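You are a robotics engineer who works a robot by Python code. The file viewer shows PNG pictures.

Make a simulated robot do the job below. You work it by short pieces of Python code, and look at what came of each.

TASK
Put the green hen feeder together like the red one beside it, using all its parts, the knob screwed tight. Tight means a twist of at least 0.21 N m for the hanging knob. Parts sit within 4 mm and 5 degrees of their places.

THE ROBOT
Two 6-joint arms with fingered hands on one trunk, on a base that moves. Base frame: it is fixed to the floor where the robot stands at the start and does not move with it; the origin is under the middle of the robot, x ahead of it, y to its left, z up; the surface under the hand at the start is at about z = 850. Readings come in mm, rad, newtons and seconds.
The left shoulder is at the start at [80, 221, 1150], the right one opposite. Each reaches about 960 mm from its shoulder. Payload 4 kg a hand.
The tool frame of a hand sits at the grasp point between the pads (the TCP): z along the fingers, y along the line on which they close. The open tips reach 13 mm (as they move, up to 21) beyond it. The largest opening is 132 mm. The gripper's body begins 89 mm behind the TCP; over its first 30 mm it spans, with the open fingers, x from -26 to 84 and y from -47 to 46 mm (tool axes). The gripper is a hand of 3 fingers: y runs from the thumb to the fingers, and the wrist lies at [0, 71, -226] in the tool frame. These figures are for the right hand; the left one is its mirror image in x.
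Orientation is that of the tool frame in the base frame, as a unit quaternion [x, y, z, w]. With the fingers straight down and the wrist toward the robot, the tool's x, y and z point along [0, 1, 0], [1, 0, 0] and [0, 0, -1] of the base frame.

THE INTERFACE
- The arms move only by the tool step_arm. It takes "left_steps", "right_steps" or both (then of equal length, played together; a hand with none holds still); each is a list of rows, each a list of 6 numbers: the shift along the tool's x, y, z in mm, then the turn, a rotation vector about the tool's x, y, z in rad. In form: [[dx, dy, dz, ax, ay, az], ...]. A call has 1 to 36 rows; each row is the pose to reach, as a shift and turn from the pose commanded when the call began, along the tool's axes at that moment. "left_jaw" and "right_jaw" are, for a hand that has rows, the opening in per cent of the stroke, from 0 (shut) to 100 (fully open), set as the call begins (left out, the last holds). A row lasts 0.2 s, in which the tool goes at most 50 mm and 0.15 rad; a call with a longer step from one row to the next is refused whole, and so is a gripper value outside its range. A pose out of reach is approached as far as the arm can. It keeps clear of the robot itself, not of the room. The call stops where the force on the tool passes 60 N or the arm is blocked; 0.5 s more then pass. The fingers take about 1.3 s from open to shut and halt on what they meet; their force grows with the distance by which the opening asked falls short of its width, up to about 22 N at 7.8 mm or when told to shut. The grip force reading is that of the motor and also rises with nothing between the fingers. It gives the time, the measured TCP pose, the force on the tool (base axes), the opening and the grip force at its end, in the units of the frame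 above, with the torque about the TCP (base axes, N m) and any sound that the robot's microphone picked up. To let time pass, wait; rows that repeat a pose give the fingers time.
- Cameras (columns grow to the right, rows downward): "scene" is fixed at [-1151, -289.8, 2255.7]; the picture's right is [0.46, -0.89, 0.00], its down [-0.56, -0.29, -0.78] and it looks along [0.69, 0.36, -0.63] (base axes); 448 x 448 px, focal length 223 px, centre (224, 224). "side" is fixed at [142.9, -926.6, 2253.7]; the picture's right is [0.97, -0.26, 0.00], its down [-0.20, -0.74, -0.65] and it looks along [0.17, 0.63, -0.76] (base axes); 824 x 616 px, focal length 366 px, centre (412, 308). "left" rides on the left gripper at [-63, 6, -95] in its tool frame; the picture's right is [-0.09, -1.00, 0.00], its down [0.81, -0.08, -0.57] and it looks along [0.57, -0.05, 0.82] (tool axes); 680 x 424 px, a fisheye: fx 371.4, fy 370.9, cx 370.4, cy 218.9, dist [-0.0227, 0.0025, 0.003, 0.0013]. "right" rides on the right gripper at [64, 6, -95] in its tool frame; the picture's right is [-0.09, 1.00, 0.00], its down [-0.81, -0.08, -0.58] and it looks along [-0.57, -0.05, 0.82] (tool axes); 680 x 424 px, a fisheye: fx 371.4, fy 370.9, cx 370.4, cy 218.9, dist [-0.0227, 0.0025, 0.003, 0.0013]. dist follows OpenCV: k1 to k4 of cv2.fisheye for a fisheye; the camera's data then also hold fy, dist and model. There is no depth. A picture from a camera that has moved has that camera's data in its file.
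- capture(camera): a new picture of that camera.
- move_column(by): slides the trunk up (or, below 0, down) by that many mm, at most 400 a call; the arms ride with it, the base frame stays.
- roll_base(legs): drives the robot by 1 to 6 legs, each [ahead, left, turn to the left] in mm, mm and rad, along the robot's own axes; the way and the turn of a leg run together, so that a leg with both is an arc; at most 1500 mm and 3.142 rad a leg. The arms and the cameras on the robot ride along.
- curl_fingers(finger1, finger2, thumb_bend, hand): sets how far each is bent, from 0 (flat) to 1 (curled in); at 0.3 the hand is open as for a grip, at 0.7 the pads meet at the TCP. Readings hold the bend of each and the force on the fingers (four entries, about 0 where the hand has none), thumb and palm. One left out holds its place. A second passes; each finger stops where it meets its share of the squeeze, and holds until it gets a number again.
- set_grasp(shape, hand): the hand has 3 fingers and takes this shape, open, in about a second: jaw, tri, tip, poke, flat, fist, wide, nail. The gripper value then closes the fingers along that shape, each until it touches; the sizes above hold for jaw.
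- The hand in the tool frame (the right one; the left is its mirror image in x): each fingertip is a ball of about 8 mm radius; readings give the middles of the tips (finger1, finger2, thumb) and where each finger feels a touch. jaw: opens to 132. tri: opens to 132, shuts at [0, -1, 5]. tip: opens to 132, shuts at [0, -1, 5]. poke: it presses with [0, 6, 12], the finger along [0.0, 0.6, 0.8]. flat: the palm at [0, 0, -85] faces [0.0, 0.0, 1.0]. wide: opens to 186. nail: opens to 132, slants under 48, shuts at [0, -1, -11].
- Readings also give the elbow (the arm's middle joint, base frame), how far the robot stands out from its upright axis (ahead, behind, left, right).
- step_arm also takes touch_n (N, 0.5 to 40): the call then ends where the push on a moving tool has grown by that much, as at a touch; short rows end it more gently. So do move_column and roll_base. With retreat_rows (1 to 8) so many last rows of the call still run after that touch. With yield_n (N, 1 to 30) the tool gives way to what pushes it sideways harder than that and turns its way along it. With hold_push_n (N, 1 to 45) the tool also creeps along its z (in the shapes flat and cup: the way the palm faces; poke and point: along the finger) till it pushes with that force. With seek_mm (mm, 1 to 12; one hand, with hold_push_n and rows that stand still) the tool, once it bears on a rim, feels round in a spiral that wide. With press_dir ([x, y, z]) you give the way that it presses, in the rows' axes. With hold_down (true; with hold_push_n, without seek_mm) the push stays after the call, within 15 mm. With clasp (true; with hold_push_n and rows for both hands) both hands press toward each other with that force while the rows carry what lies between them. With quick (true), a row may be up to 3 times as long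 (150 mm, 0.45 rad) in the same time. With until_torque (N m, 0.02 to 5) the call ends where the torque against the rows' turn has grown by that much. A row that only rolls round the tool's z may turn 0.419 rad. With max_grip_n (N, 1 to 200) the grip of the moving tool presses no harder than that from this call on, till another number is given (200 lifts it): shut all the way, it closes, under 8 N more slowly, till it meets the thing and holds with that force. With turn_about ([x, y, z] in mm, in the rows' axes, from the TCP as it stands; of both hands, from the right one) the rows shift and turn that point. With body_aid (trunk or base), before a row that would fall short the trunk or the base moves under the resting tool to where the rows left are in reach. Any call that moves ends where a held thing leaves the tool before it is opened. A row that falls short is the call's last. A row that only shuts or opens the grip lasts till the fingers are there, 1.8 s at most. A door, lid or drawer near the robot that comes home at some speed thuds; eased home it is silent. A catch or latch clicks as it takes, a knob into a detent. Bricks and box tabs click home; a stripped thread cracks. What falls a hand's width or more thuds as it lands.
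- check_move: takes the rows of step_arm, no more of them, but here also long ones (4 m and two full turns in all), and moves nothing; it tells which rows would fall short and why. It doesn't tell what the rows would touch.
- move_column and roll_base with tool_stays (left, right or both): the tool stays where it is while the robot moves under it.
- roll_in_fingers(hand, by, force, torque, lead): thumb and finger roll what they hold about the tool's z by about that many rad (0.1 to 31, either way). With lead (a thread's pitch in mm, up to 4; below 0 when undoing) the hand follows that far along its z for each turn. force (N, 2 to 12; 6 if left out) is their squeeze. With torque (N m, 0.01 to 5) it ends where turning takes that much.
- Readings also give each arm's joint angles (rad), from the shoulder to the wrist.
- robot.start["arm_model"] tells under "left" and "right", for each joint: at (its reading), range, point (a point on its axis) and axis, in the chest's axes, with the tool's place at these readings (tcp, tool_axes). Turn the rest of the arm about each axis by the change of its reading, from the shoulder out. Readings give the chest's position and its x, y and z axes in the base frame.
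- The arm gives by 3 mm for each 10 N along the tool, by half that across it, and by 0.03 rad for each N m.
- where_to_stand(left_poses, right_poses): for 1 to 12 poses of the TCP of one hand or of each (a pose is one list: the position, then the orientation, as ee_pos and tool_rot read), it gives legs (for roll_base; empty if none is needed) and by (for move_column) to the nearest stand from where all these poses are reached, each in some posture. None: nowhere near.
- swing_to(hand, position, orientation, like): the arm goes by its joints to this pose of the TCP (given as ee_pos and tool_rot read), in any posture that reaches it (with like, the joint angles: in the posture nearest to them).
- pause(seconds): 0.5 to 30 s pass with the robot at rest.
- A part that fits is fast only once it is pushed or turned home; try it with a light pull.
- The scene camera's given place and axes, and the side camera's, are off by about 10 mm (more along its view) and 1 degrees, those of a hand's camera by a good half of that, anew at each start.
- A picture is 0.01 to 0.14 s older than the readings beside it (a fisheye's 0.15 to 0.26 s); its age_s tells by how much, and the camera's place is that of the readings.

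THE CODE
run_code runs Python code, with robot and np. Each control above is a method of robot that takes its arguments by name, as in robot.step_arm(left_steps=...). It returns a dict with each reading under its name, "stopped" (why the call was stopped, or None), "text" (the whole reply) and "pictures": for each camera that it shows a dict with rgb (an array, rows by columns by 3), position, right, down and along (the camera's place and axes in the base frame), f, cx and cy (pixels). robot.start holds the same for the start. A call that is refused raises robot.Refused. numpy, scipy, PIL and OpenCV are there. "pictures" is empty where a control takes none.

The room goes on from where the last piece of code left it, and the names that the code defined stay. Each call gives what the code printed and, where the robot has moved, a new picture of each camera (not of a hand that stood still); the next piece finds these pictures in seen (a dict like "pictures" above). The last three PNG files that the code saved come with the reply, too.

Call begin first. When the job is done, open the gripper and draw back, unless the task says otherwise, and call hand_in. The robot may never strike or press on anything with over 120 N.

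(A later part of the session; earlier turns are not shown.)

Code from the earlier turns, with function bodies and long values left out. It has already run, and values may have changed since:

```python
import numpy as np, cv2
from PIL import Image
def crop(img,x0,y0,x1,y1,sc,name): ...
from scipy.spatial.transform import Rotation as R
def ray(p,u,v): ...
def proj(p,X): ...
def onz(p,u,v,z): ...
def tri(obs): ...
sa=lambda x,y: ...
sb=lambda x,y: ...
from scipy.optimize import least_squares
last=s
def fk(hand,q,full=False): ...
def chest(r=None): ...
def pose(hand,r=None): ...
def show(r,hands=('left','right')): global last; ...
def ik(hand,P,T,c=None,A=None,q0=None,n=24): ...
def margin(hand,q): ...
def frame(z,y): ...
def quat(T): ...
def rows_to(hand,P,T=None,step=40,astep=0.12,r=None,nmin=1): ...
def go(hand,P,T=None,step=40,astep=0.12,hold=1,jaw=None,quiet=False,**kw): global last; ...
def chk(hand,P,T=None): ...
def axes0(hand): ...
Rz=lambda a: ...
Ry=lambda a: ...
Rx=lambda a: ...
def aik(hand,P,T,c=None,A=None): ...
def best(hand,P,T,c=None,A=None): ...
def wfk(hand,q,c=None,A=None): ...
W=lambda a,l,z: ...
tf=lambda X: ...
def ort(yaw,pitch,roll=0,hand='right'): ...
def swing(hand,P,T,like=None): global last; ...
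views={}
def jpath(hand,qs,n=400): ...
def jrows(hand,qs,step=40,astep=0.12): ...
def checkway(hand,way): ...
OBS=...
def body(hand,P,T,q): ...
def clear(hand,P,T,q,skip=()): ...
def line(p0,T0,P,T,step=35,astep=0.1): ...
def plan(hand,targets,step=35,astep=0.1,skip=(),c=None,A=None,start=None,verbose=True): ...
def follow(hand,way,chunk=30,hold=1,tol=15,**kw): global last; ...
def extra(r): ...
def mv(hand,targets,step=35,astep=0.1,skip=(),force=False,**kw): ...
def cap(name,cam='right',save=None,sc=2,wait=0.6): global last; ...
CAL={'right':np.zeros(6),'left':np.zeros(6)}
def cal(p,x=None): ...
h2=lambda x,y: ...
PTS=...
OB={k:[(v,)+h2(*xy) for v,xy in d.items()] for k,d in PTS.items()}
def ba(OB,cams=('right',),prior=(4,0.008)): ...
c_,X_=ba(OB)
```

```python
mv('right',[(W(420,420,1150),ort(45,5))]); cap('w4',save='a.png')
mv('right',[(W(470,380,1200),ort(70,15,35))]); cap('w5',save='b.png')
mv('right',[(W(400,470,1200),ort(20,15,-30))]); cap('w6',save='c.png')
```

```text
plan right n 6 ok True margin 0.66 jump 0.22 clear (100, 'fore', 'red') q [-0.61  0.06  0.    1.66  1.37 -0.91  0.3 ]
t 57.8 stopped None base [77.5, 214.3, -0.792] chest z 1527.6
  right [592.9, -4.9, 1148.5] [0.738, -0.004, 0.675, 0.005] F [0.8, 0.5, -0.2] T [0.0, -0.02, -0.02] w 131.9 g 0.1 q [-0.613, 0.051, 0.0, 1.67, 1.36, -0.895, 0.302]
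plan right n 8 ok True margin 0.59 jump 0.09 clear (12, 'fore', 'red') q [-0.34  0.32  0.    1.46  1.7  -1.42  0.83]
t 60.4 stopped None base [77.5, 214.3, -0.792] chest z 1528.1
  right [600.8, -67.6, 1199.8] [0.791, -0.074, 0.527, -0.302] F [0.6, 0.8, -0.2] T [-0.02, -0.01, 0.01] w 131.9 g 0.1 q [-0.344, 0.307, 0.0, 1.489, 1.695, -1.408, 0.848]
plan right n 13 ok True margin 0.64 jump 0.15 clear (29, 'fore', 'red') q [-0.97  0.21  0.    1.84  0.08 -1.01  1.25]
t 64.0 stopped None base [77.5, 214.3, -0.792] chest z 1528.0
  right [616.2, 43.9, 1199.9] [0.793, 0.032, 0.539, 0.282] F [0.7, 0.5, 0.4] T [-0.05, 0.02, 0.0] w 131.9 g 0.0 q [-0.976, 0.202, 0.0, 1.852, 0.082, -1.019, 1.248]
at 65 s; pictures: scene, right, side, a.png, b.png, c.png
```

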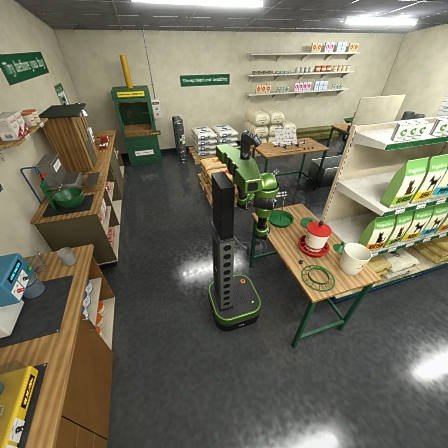

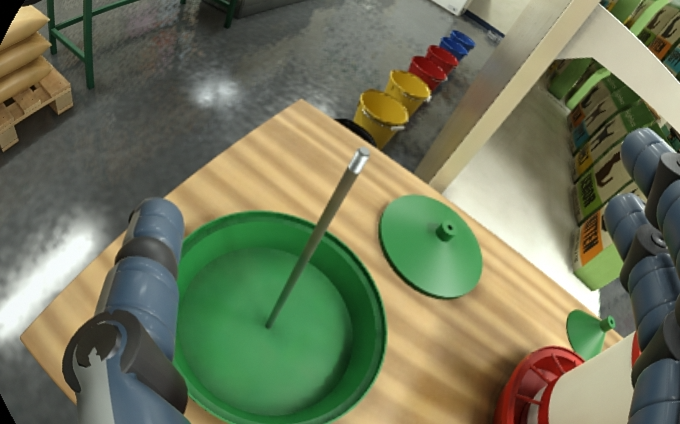

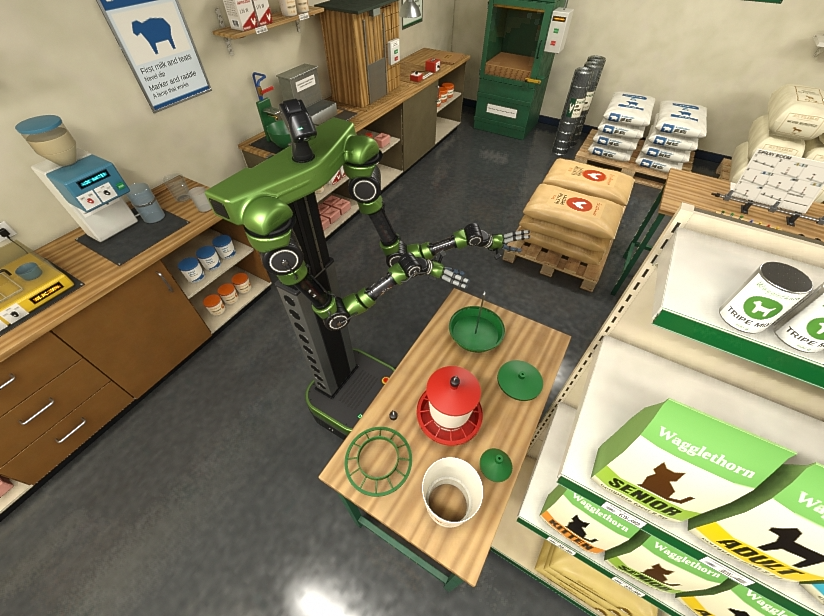

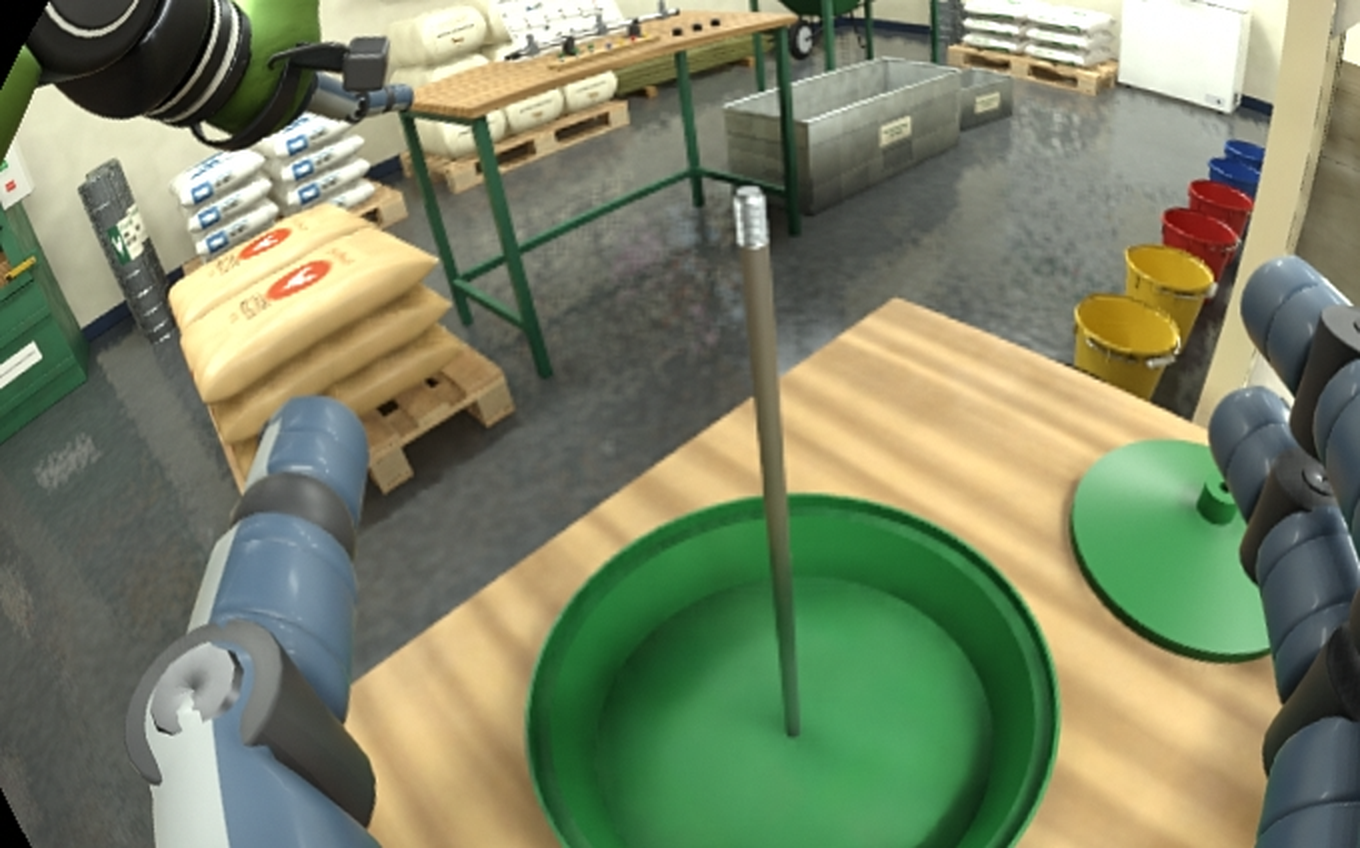

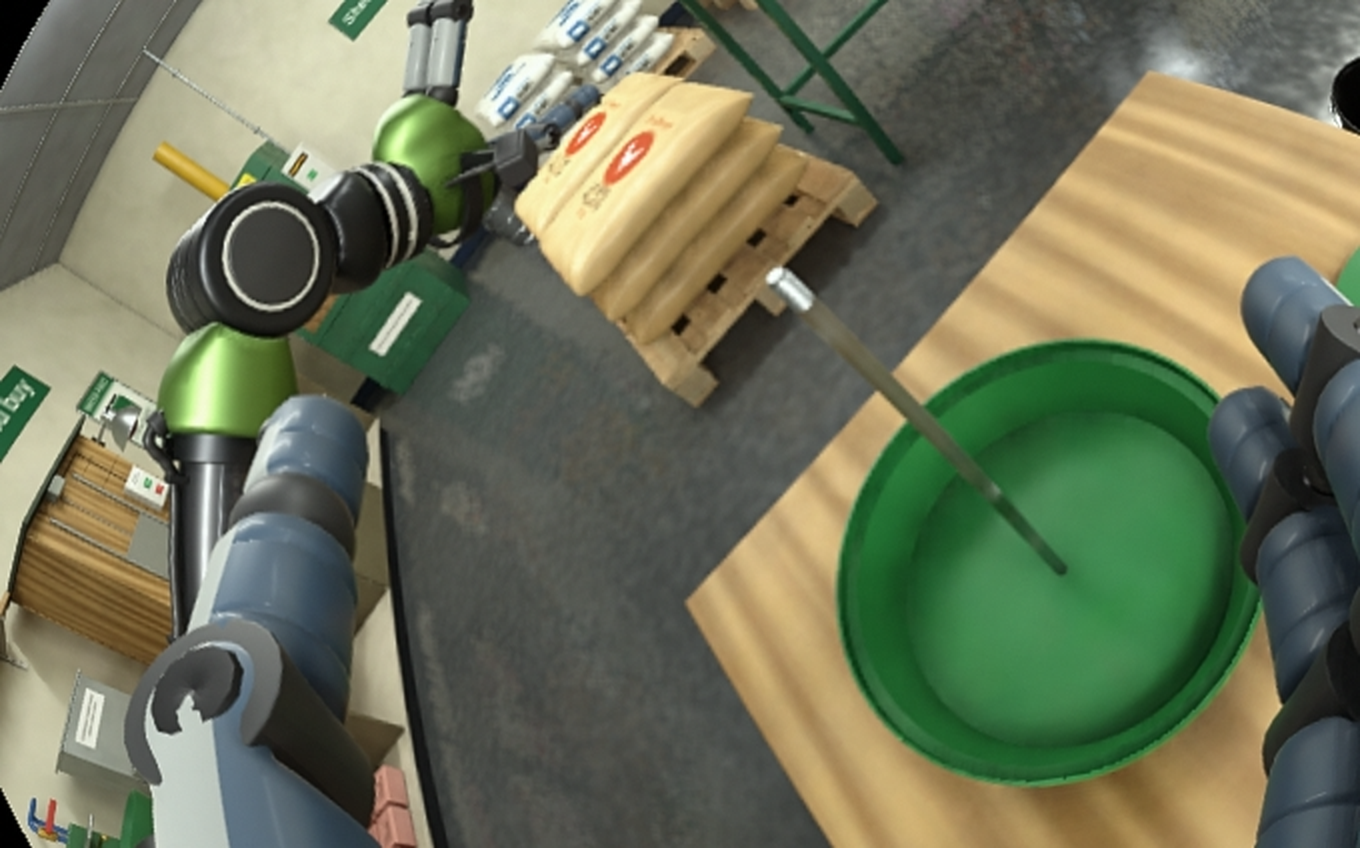

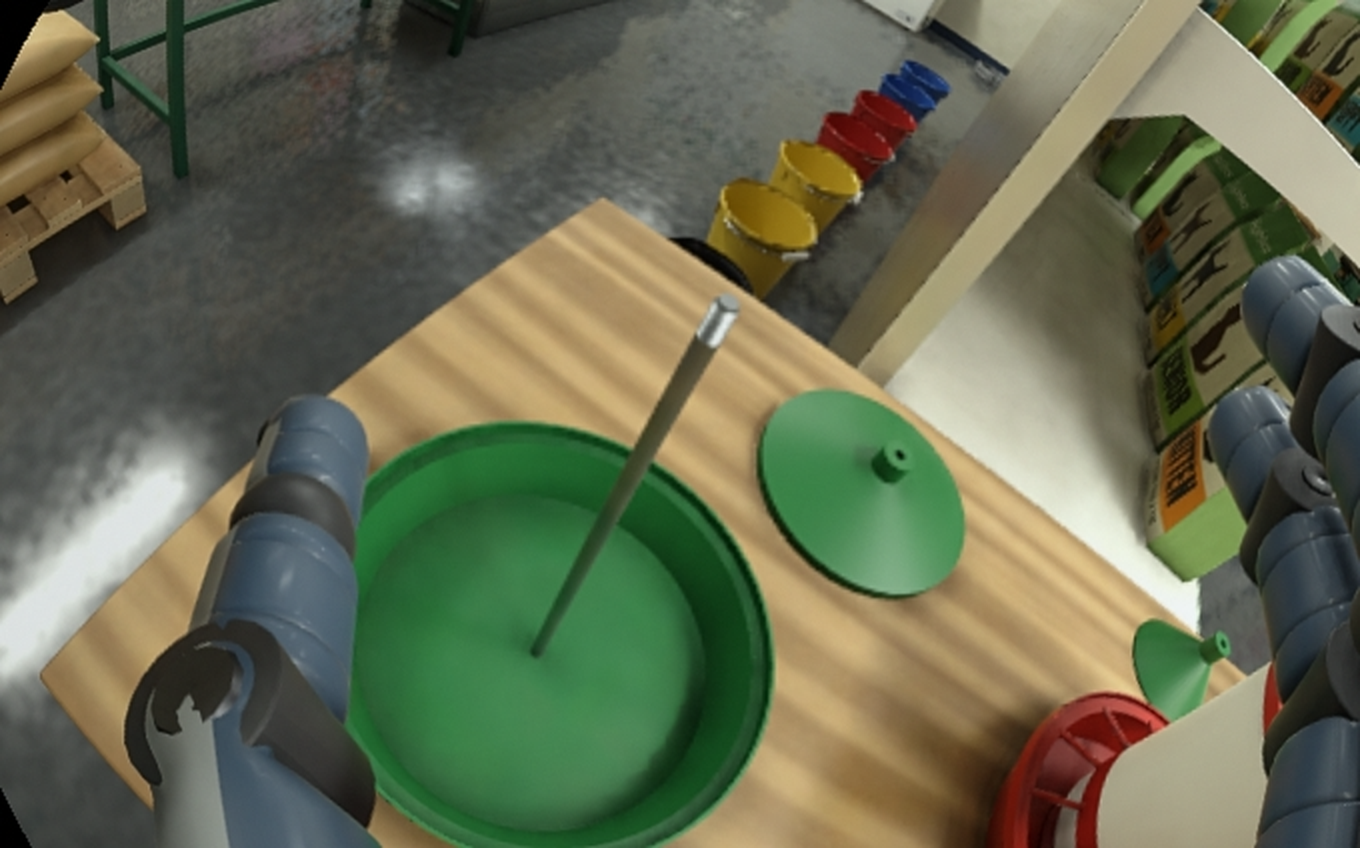

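```python
PTS={'rodtop':dict(w2=(105,767),w3=(534,414),w4=(749,193),w5=(777,277),w6=(728,302)),
'rodbase':dict(w2=(414,817),w3=(674,563),w4=(793,733),w5=(1062,570),w6=(537,653)),
'lidhub':dict(v6=(177,244),v8=(91,508),w2=(743,568),w3=(1055,344),w6=(899,455),w4=(1224,488)),
'conehub':dict(v8=(483,401),w1=(856,531),w6=(1222,646)),
'cornerFL':dict(w1=(133,436),w2=(485,312),w3=(762,84),w4=(895,297),w5=(1148,71),w6=(603,197)),
'cornerNL':dict(w5=(686,602),w6=(41,677)),
'leg':dict(w2=(314,299),w3=(445,91),w4=(546,376),w5=(899,163),w6=(181,176)),
'pallet':dict(w2=(140,570),w3=(227,346),w4=(385,493),w5=(697,407),w6=(6,303)),
}
OB={k:[(v,)+h2(*xy) for v,xy in d.items()] for k,d in PTS.items()}
for k,o in OB.items():
    X,e=tri([(cal(views[v]),u,w) for v,u,w in o]); print(k,tf(X),np.round(e,1))
c_,X_=ba(OB)
for k in X_: print(k,tf(X_[k]),[(v,np.round(proj(cal(views[v],c_['right']),X_[k])[0]-[u,w],1).tolist()) for v,u,w in OB[k]])
```

```text
rodtop [ 492.49  488.6  1147.76] [ 9.7  1.8  3.  10.1  5.6]
rodbase [492.07 490.14 853.13] [ 9.4  2.8  5.1 10.9  4.9]
lidhub [754.54 357.39 921.1 ] [8.1 3.1 3.4 7.5 4.3 8.5]
conehub [800.41 -23.63 937.62] [1.3 1.5 0.8]
cornerFL [890.23 708.3  863.67] [ 6.4  3.1  4.   5.5 13.7  9.3]
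cornerNL [254.85 744.89 808.61] [4.8 4.8]
leg [1178.47 2171.16  -32.09] [ 9.5  3.2  1.3 19.2  9.7]
pallet [ 400.29 1032.26  780.03] [39.9 57.5 51.3 44.3 36.8]
cal [('right', array([-8.25, -2.55, 21.14]), array([-0.26,  0.08,  0.1 ]))] rms px 5.333041191674202
rodtop [ 493.05  498.63 1138.6 ] [('w2', [1.1, 0.1]), ('w3', [-0.2, -1.6]), ('w4', [-1.4, -0.4]), ('w5', [0.1, -0.0]), ('w6', [0.5, 3.1])]
rodbase [493.36 499.67 852.7 ] [('w2', [1.1, 0.8]), ('w3', [0.3, -0.1]), ('w4', [-0.5, -1.2]), ('w5', [-0.2, 0.4]), ('w6', [-0.1, -0.2])]
lidhub [762.15 367.53 903.99] [('v6', [-0.7, 1.1]), ('v8', [-0.2, -1.2]), ('w2', [0.6, 0.5]), ('w3', [-0.1, -0.1]), ('w6', [0.1, 0.8]), ('w4', [-0.1, -0.9])]
conehub [806.91 -15.17 921.16] [('v8', [0.1, -0.7]), ('w1', [-0.2, 0.5]), ('w6', [0.1, 0.2])]
cornerFL [892.36 719.19 848.87] [('w1', [-0.8, -0.2]), ('w2', [0.5, 0.5]), ('w3', [0.3, -0.6]), ('w4', [-0.2, -0.1]), ('w5', [-0.1, 0.2]), ('w6', [-0.1, 0.4])]
cornerNL [273.16 715.29 850.75] [('w5', [-0.0, 1.7]), ('w6', [0.1, -0.6])]
leg [1156.17 2118.7    -7.66] [('w2', [0.3, 0.6]), ('w3', [0.2, -0.9]), ('w4', [0.2, 0.2]), ('w5', [-0.4, 0.9]), ('w6', [-0.2, -0.8])]
pallet [ 411.23 1167.19  666.41] [('w2', [-0.8, 1.4]), ('w3', [25.5, -12.9]), ('w4', [-18.5, -0.3]), ('w5', [11.1, -22.3]), ('w6', [-0.4, 17.0])]
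at 65 s; pictures: none, as the robot has not moved
```

```python
PTS['pallet']=dict(w2=(140,570),w3=(227,346),w5=(697,407)); PTS['pallet2']=dict(w2=(203,470),w3=(309,247),w4=(385,493),w6=(6,303))
OB={k:[(v,)+h2(*xy) for v,xy in d.items()] for k,d in PTS.items()}
c_,X_=ba(OB,prior=(15,0.012))
for k in X_: print(k,tf(X_[k]),[(v,np.round(proj(cal(views[v],c_['right']),X_[k])[0]-[u,w],1).tolist()) for v,u,w in OB[k]])
CAL.update(c_)
p=cal(views['w6']); P,T=views['w6']['tool']
print('cam in tool',T.T@(p['position']-P),T.T@(views['w6']['position']-P))
def draw(name,items,fn,box=None,sc=2,p=None):
    p=p or cal(views[name]); img=p['rgb']; h,w=img.shape[:2]
    x0,y0,x1,y1=box or (0,0,w,h)
    im=cv2.resize(np.ascontiguousarray(img[y0:y1,x0:x1]),None,fx=sc,fy=sc,interpolation=cv2.INTER_CUBIC)
    for X,col in items:
        for u,v in proj(p,X):
            cv2.circle(im,(int(round(((u-x0+0.5)*sc-0.5)*16)),int(round(((v-y0+0.5)*sc-0.5)*16))),16,col,-1,cv2.LINE_AA,4)
    Image.fromarray(im).save(fn)
def circ(c,r,n=72,T=None):
    a=np.linspace(0,2*np.pi,n,endpoint=False); X=np.stack([r*np.cos(a),r*np.sin(a),0*a],1)
    return np.array(c)+(X if T is None else X@T.T)
def ball(p,c,r):
    d=c-p['position']; return circ(c,r,36,frame(d,[0.3,0.2,1]))
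draw('w6',[(ball(p,P+T@np.array(t),8),(255,255,0)) for t in last['right_fingertips']]+[(ball(views['w6'],P+T@np.array(t),0.1),(255,0,0)) for t in last['right_fingertips']],'a.png')
```

```text
cal [('right', array([-8.69, -3.59, 21.47]), array([-0.53,  0.17,  0.11]))] rms px 0.6447855797781363
rodtop [ 493.02  498.75 1138.55] [('w2', [1.1, 0.3]), ('w3', [-0.4, -1.7]), ('w4', [-1.2, -0.4]), ('w5', [0.2, -0.2]), ('w6', [0.5, 3.1])]
rodbase [492.71 498.86 852.62] [('w2', [1.3, 0.6]), ('w3', [0.3, -0.3]), ('w4', [-0.4, -1.0]), ('w5', [-0.3, 0.5]), ('w6', [-0.0, -0.1])]
lidhub [761.4  366.69 903.4 ] [('v6', [-1.0, 0.7]), ('v8', [-0.2, -1.2]), ('w2', [0.7, 0.5]), ('w3', [-0.1, -0.1]), ('w6', [-0.0, 0.6]), ('w4', [-0.0, -0.6])]
conehub [805.65 -15.67 921.43] [('v8', [0.0, -0.5]), ('w1', [0.0, 0.7]), ('w6', [-0.1, -0.2])]
cornerFL [890.5  717.25 848.14] [('w1', [-0.8, -0.1]), ('w2', [0.4, 0.6]), ('w3', [0.2, -0.8]), ('w4', [-0.2, -0.3]), ('w5', [0.4, 0.3]), ('w6', [-0.4, 0.2])]
cornerNL [273.01 715.48 849.79] [('w5', [-0.0, 0.8]), ('w6', [0.0, -0.4])]
leg [1145.2  2092.71    0.54] [('w2', [0.2, 0.8]), ('w3', [0.3, -1.0]), ('w4', [0.2, -0.1]), ('w5', [-0.1, 0.6]), ('w6', [-0.4, -0.4])]
pallet [ 200.15 2018.28   15.53] [('w2', [-0.1, 0.4]), ('w3', [-0.1, -1.1]), ('w5', [0.2, 0.4])]
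pallet2 [ 545.37 2023.64    6.08] [('w2', [0.2, 0.3]), ('w3', [-0.3, -0.3]), ('w4', [0.2, -0.0]), ('w6', [-0.1, 0.0])]
cam in tool [ 55.56  -2.1  -75.41] [ 64.14   7.38 -95.05]
at 65 s; pictures: a.png
```

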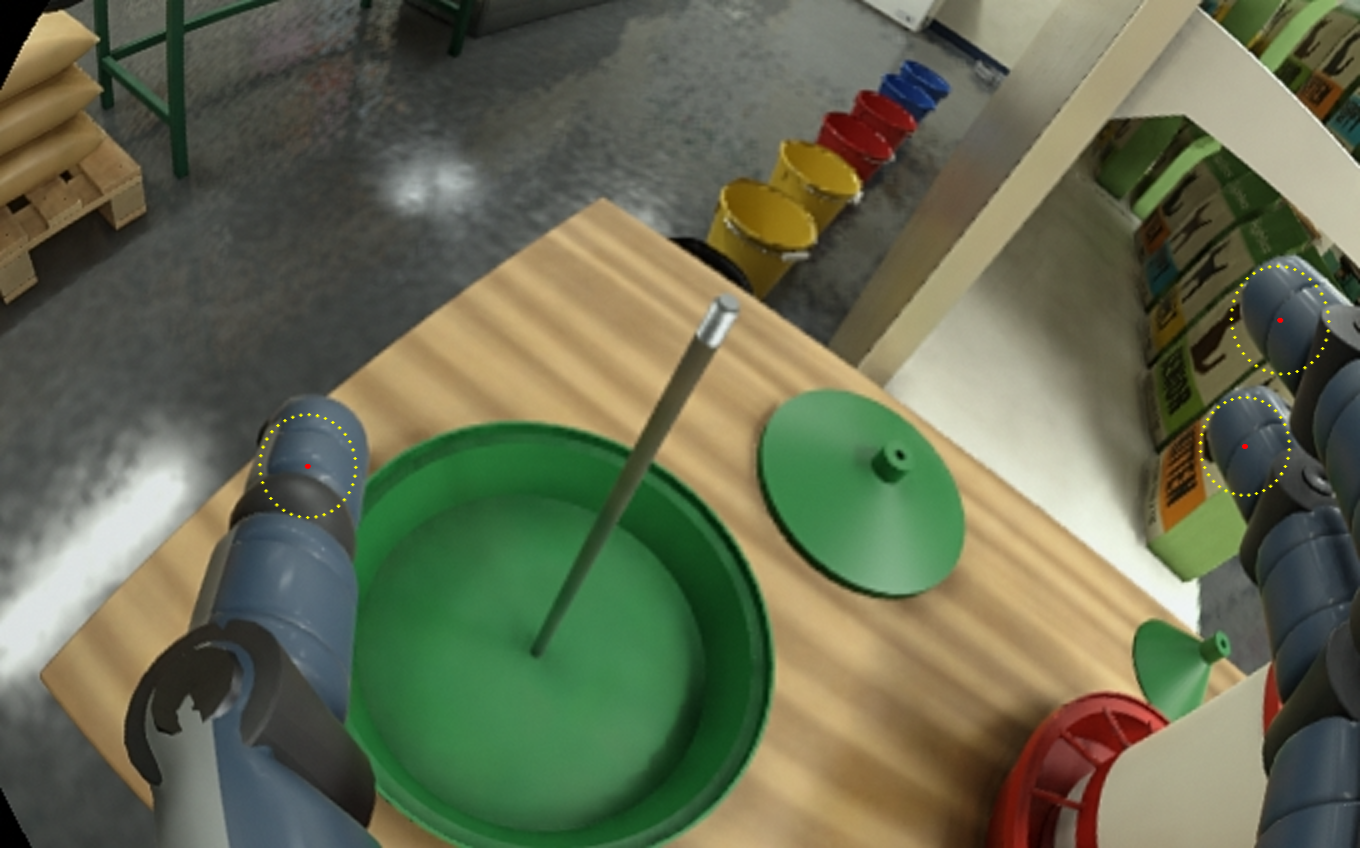

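```python
for k in ['v6','v7','v8','w1','w2','w3','w4','w5','w6']:
    P,T=views[k]['tool']; print(k,T.T@(views[k]['position']-P))
from scipy.ndimage import map_coordinates, gaussian_filter
def circ_from_pts(obs,x0,fix=None):
    # obs: list of (view,[(u2,v2)..]) in 2x px ; x=(a,l,z,r)
    fix=fix or {}
    fr=[i for i in range(4) if i not in fix]
    def full(y):
        x=np.array(x0,float); x[fr]=y
        for i in fix: x[i]=fix[i]
        return x
    def res(y):
        x=full(y); out=[]
        for v,pts in obs:
            p=cal(views[v]); U=proj(p,circ(W(*x[:3]),x[3],1440))
            for xy in pts:
                d=U-np.array(h2(*xy)); i=np.argmin((d**2).sum(1)); t=U[(i+1)%1440]-U[i-1]; t/=np.linalg.norm(t)
                out.append(d[i,0]*t[1]-d[i,1]*t[0])
        return np.array(out)
    o=least_squares(res,np.array(x0,float)[fr],diff_step=1e-4); return full(o.x),np.round(np.sqrt(np.mean(o.fun**2)),2)
G={}
G['panrim']=circ_from_pts([('w3',[(473,550),(672,361),(871,550),(675,757)]),('w4',[(527,720),(800,492),(1059,720)]),('w5',[(838,590),(1085,339),(1045,785)]),('w6',[(520,421),(774,665)])],[493,499,900,125])
G['ringout']=circ_from_pts([('v7',[(600,475),(897,174),(1191,470),(900,776)]),('v6',[(957,440),(1140,279),(1255,737)]),('v8',[(905,826)])],[426,-225,853,122])
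G['collar_out']=circ_from_pts([('v7',[(717,475),(922,262),(1126,470),(925,682)]),('v6',[(1088,370),(1185,291)])],[426,-225,880,75])
G['collar_in']=circ_from_pts([('v7',[(731,475),(922,275),(1117,470),(925,671)]),('v6',[(1100,370),(1185,297)])],[426,-225,880,70])
G['hoptop']=circ_from_pts([('v8',[(647,530),(908,257),(1171,525),(915,788)]),('w1',[(1138,665),(1225,487),(1250,838)])],[713,-217,1030,95])
G['conebase']=circ_from_pts([('v8',[(442,440),(535,346),(614,428),(522,524)]),('w1',[(763,555),(848,470),(933,552),(850,638)]),('w2',[(1172,725),(1238,650),(1238,806)])],[806,-16,852,55])
G['conehubtop']=circ_from_pts([('v8',[(461,401),(483,380),(505,401),(483,423)]),('w1',[(835,531),(856,510),(878,531),(856,553)])],[806,-16,921,12])
G['lidrim']=circ_from_pts([('w2',[(614,597),(752,465),(888,592),(750,724)]),('w3',[(913,360),(1020,261),(1151,390),(1045,495)]),('v8',[(70,530),(146,407),(135,631)])],[761,367,862,95])
for k,v in G.items(): print(k,v)
for k in ['v7','v8','w3']:
    draw(k,[(circ(W(*g[0][:3]),g[0][3],90),(255,0,255)) for g in G.values()],{'v7':'a.png','v8':'b.png','w3':'c.png'}[k])
```

```text
v6 [ 63.29   7.11 -94.23]
v7 [ 64.28   8.21 -93.87]
v8 [ 63.83   8.03 -94.25]
w1 [ 63.86   6.76 -93.87]
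w2 [ 64.32   7.57 -93.8 ]
w3 [ 62.91   6.28 -95.12]
w4 [ 62.67   7.89 -94.38]
w5 [ 64.32   7.64 -96.47]
w6 [ 64.14   7.38 -95.05]
panrim (array([493.37, 498.4 , 902.35, 128.54]), np.float64(0.52))
ringout (array([ 423.36, -221.43,  854.05,  125.46]), np.float64(0.53))
collar_out (array([ 423.32, -221.8 ,  884.7 ,   76.09]), np.float64(0.59))
collar_in (array([ 422.84, -222.06,  885.16,   71.49]), np.float64(0.67))
hoptop (array([ 711.17, -223.85, 1051.99,   91.51]), np.float64(0.82))
conebase (array([806.68, -15.13, 849.22,  60.04]), np.float64(0.54))
conehubtop (array([805.52, -15.83, 921.64,  13.19]), np.float64(0.51))
lidrim (array([760.84, 366.86, 860.38,  96.07]), np.float64(0.67))
at 65 s; pictures: a.png, b.png, c.png
```

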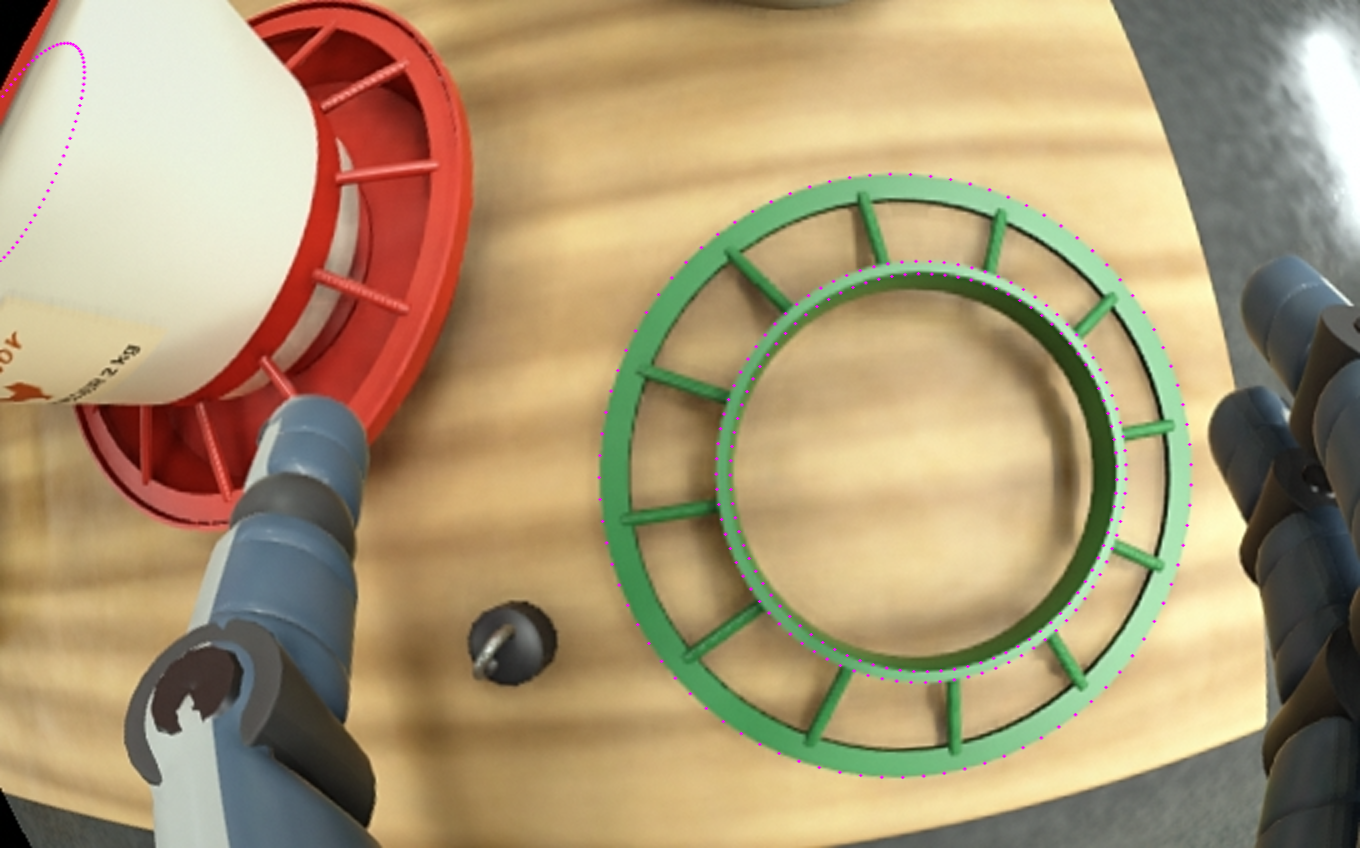

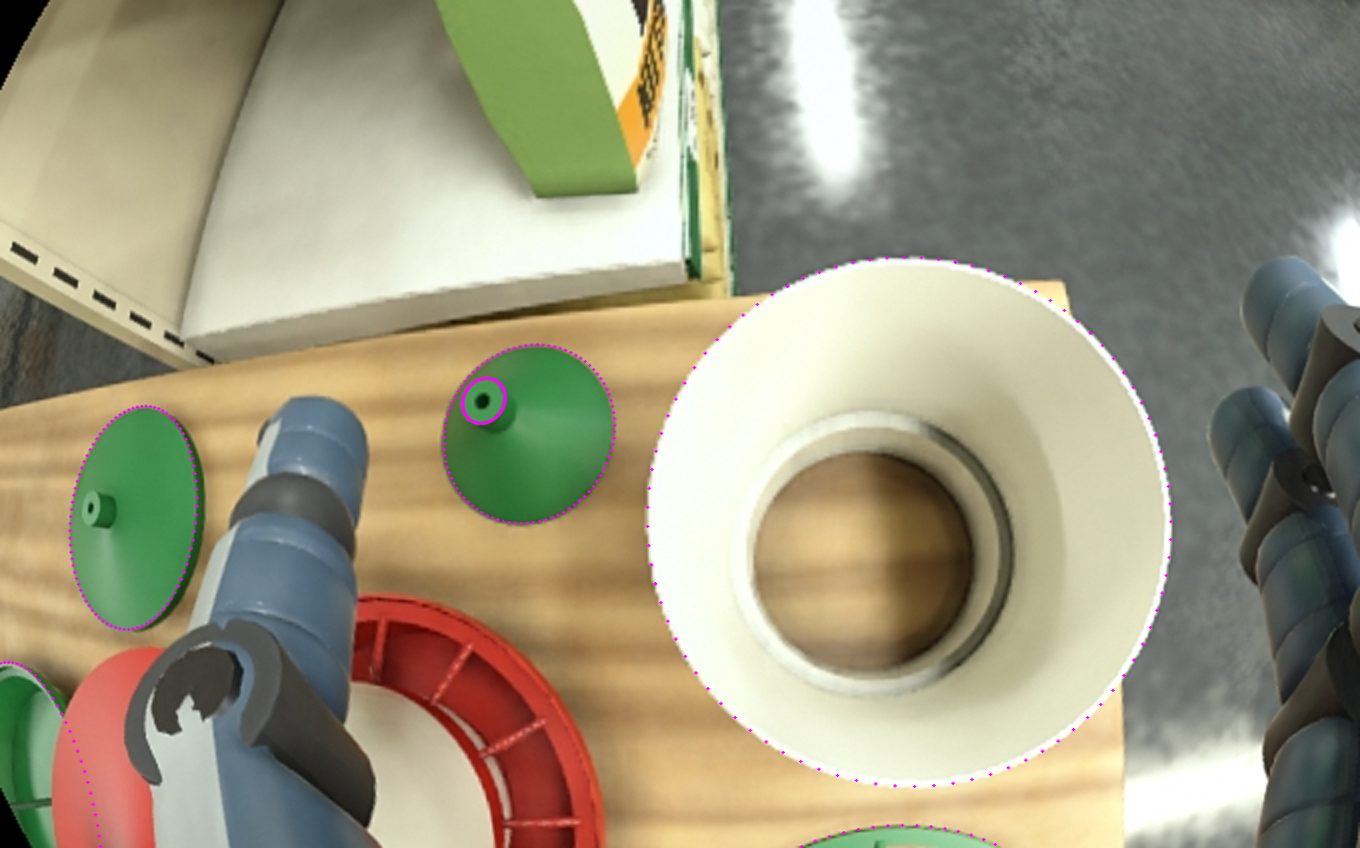

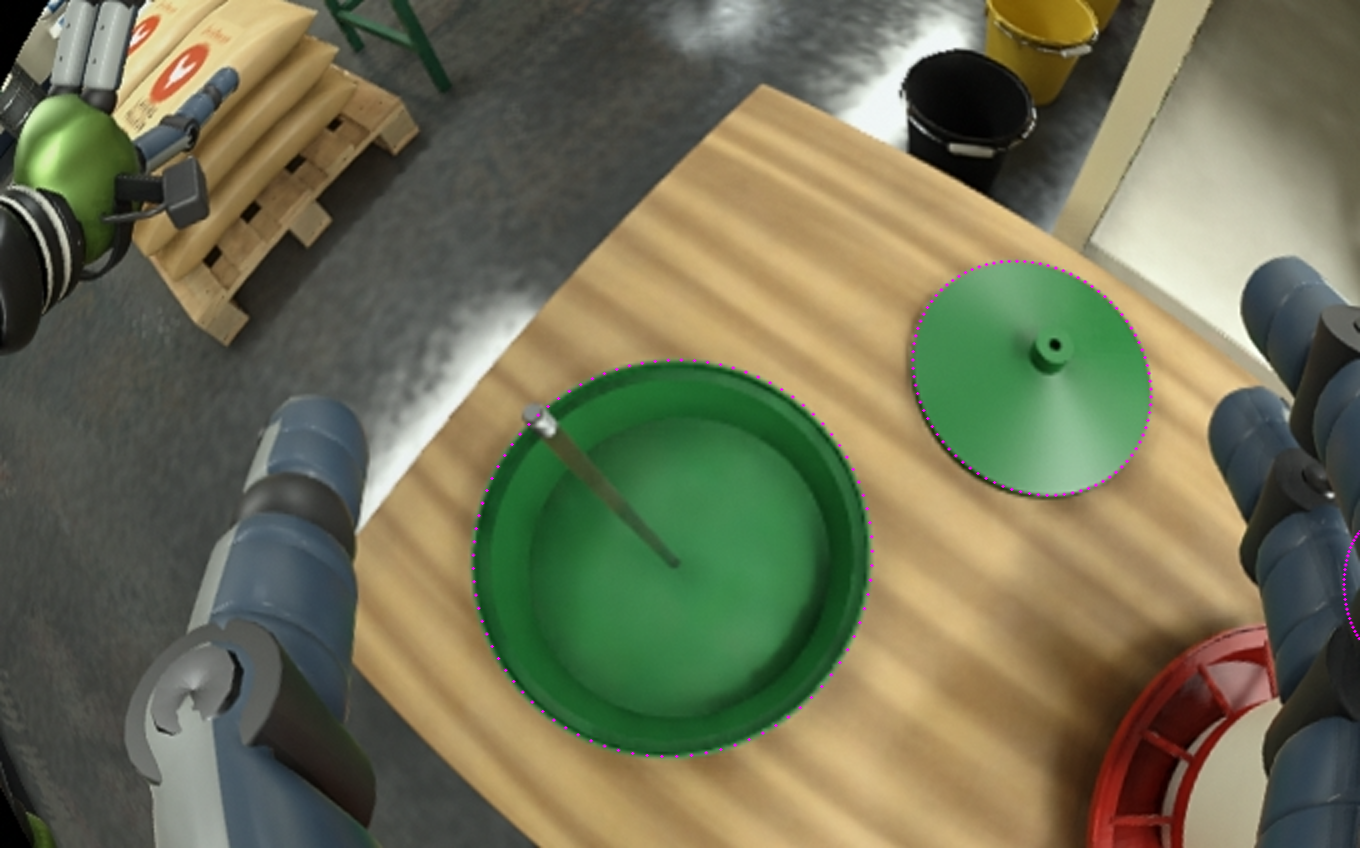

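```python
OBS.update(red=(571,74,100,850,1125),redknob=(571,74,20,850,1175),redpan=(571,74,130,850,903),hop=(711,-224,93,850,1050),rod=(493,499,5,850,1140),pan=(493,499,130,850,903),lid=(761,367,97,850,890),lidhub=(761,367,14,850,905),cone=(806,-16,60,850,922),ring=(423,-222,126,850,886),knob=(380,-48,18,850,895))
mv('right',[(W(370,330,1230),ort(25,15,0))])
def jaw(hand,v,n=1,**kw):
    global last
    r=robot.step_arm(**{hand+'_steps':[[0]*6]*n,hand+'_jaw':v},**kw); last=r
    print(hand,'jaw',v,'w',r[hand+'_gripper_width'],'g',r[hand+'_grip_force'],'tips',r[hand+'_fingertips'],'ff',r[hand+'_finger forces'],'bend',r[hand+'_bend'],'F',r[hand+'_wrist_force'],extra(r)); return r
ims=[]
for sh in ['tip','tri','nail']:
    r=robot.set_grasp(shape=sh,hand='right'); last=r; print(sh,r['right_fingertips'],r['right_bend'],r['right_gripper_width'])
    jaw('right',20); ims.append(cap('tmp')['rgb'])
r=robot.set_grasp(shape='wide',hand='right'); last=r; print('wide',r['right_fingertips'],r['right_bend'],r['right_gripper_width'])
jaw('right',82); ims.append(cap('tmp')['rgb'])
Image.fromarray(np.vstack([np.hstack(ims[:2]),np.hstack(ims[2:])])).save('a.png')
r=robot.set_grasp(shape='jaw',hand='right'); last=r
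```

```text
plan right n 6 ok True margin 0.32 jump 0.11 clear (198, 'palm', 'rod') q [-0.71 -0.16  0.    2.25  0.61 -0.83  1.21]
t 66.6 stopped None base [77.5, 214.3, -0.792] chest z 1527.7
  right [493.8, -33.5, 1230.7] [0.78, -0.143, 0.599, 0.109] F [0.0, 0.3, -0.5] T [0.03, 0.0, 0.01] w 131.9 g 0.1 q [-0.721, -0.162, 0.0, 2.255, 0.586, -0.829, 1.23]
tip [[11.8, 73.9, 5.0], [-11.5, 74.5, 5.1], [-0.2, -74.4, 4.3]] [0.3, 0.3, 0.3] 131.9
right jaw 20 w 25.8 g 0.0 tips [[11.7, 20.0, 5.3], [-12.0, 19.9, 5.2], [-0.1, -20.6, 3.8]] ff [0.0, 0.0, 0.0, 0.0, 0.0, 0.1] bend [0.63, 0.63, 0.62] F [0.0, 0.4, -1.0] ["right joints allow a turn about the tool's z of: [0.873, -5.236]"]
tri [[11.9, 72.3, 6.7], [-12.6, 73.1, 6.2], [-0.6, -73.9, 5.2]] [0.31, 0.31, 0.3] 132.1
right jaw 20 w 23.3 g 0.1 tips [[12.2, 16.0, 4.2], [-12.2, 16.8, 4.0], [0.2, -15.5, 2.0]] ff [0.0, 0.0, 0.0, 0.0, 0.0, 0.0] bend [0.65, 0.65, 0.64] F [0.2, 0.0, -0.3] ["right joints allow a turn about the tool's z of: [0.873, -5.236]"]
nail [[11.6, 72.8, 6.3], [-12.4, 71.7, 6.1], [0.3, -73.0, 4.5]] [0.31, 0.31, 0.31] 130.8
right jaw 20 w 26.9 g 0.0 tips [[11.9, 20.6, -11.6], [-11.5, 21.1, -10.4], [0.4, -22.1, -11.9]] ff [0.0, 0.1, 0.0, 0.1, 0.0, 0.0] bend [0.68, 0.68, 0.48] F [0.3, -0.2, 0.0] ["right joints allow a turn about the tool's z of: [0.873, -5.236]"]
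wide [[12.4, 100.5, -10.5], [-11.7, 99.7, -11.1], [0.0, -98.9, -11.4]] [0.05, 0.05, 0.3] 179.5
right jaw 82 w 153.6 g 0.1 tips [[12.0, 83.8, -1.2], [-12.0, 84.0, -0.4], [-0.1, -84.5, -1.1]] ff [0.0, 0.1, 0.1, 0.0, 0.1, 0.1] bend [0.21, 0.21, 0.31] F [0.0, -0.1, 0.2] ["right joints allow a turn about the tool's z of: [0.873, -5.236]"]
at 83 s; pictures: scene, right, side, a.png
```

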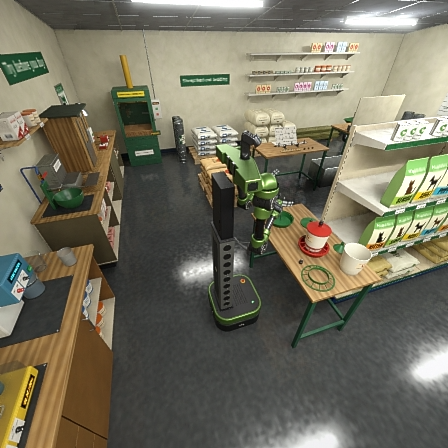

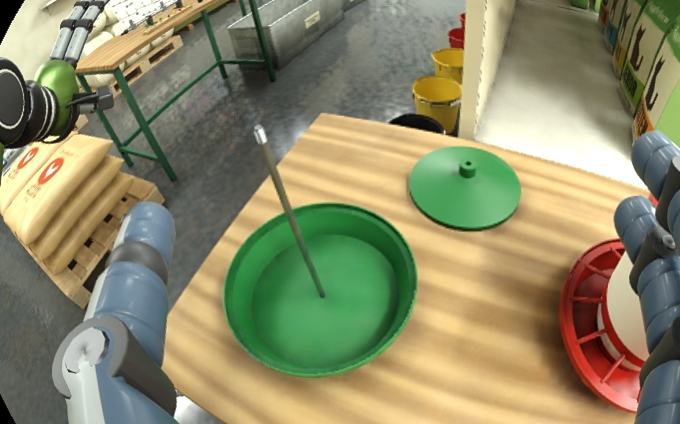

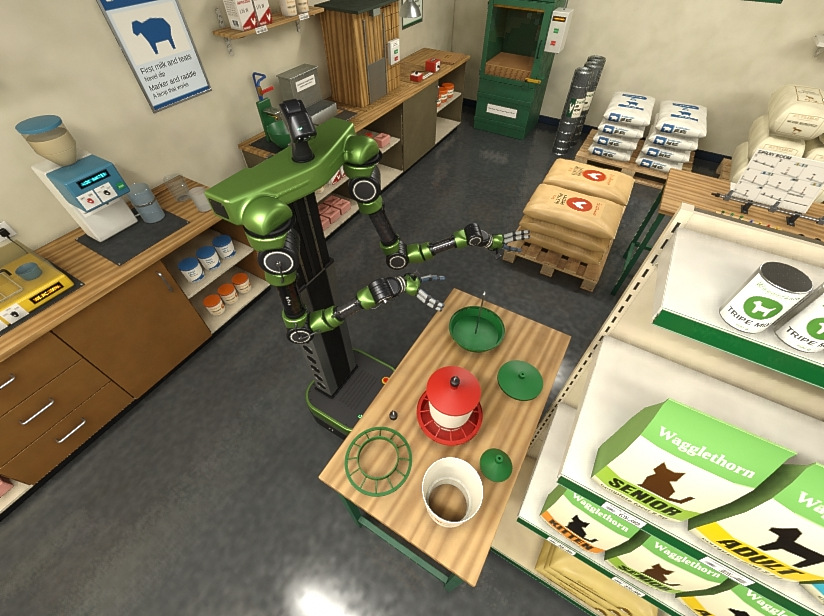

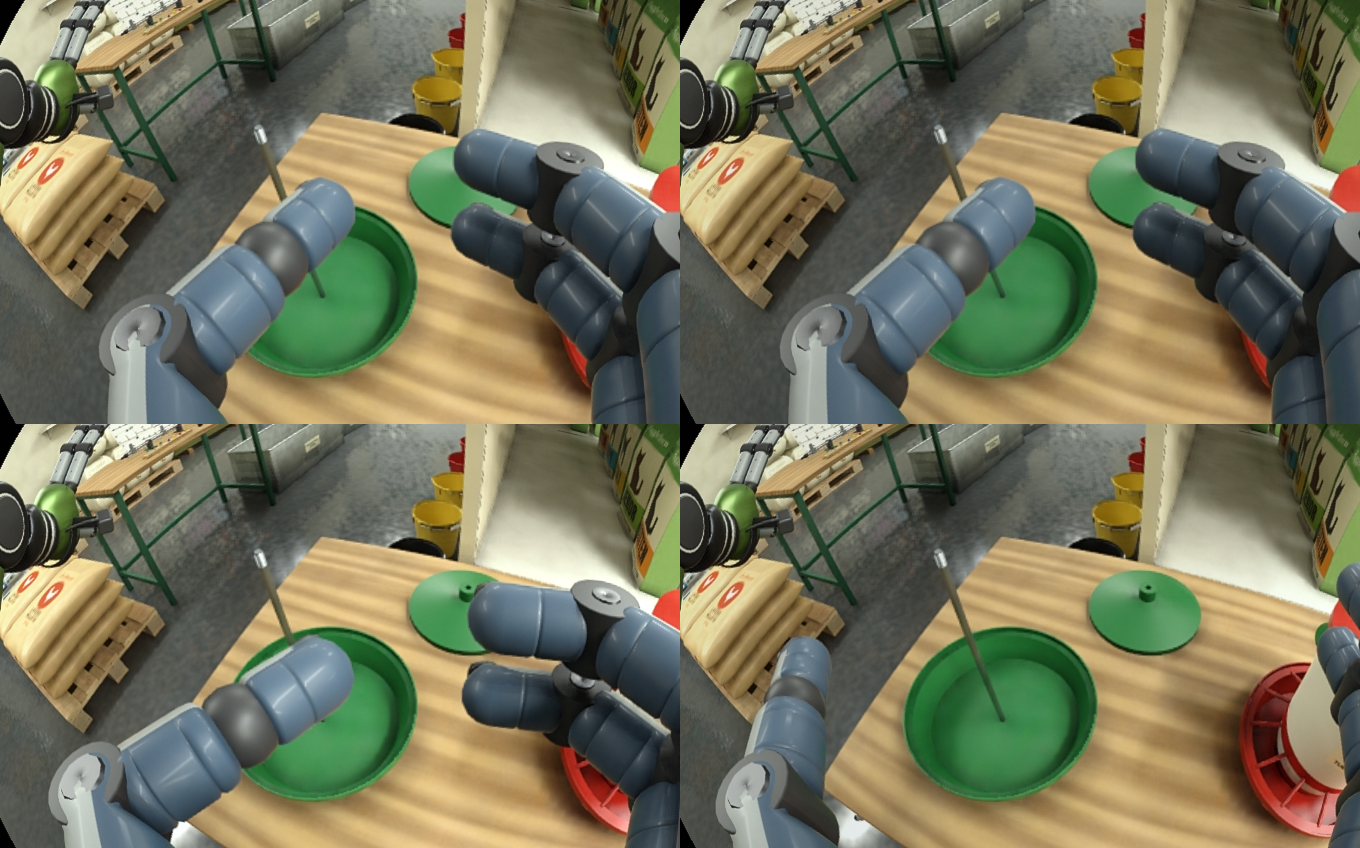

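```python
def tri2(d):
    X,e=tri([(cal(views[v]),*h2(*xy)) for v,xy in d.items()]); return tf(X),np.round(e,1)
print('shelf corner L',tri2(dict(w1=(400,398),w2=(836,415),w3=(1090,243),v8=(183,338))))
print('shelf corner R',tri2(dict(w1=(965,398),v8=(683,262))))
def zoom(name,X,half,fn=None,sc=8,items=()):
    p=cal(views[name]); u,v=proj(p,X)[0]; x0=int(np.clip(u-half,0,p['rgb'].shape[1]-2*half)); y0=int(np.clip(v-half,0,p['rgb'].shape[0]-2*half))
    draw(name,items,'tmp_.jpg',(x0,y0,x0+2*half,y0+2*half),sc); im=np.array(Image.open('tmp_.jpg'))
    cv2.putText(im,'%s %d,%d x%g'%(name,x0,y0,sc),(4,16),0,0.5,(255,255,255),1)
    if fn: Image.fromarray(im).save(fn)
    return im
def tile(ims,fn,nc=3):
    while len(ims)%nc: ims.append(ims[0]*0)
    Image.fromarray(np.vstack([np.hstack(ims[i:i+nc]) for i in range(0,len(ims),nc)])).save(fn)
it=[(circ(W(805.6,-15.7,z),13.1,16),c) for z,c in((921.5,(255,0,255)),(901.5,(255,255,0)))]+[(circ(W(761.3,366.7,z),13.1,16),c) for z,c in((903.5,(255,0,255)),(883.5,(255,255,0)))]
tile([zoom('w6',W(806,-16,910),25,items=it),zoom('v8',W(806,-16,910),25,items=it),zoom('v6',W(761,367,895),25,items=it),zoom('w4',W(761,367,895),25,items=it),zoom('w6',W(761,367,895),25,items=it),zoom('tmp',W(761,367,895),25,items=it)],'a.png')
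```

```text
shelf corner L (array([944.43, 381.41, 804.07]), array([1.1, 1.2, 0.5, 0.7]))
shelf corner R (array([ 942.48, -117.3 ,  802.58]), array([0.8, 0.8]))
at 83 s; pictures: a.png
```

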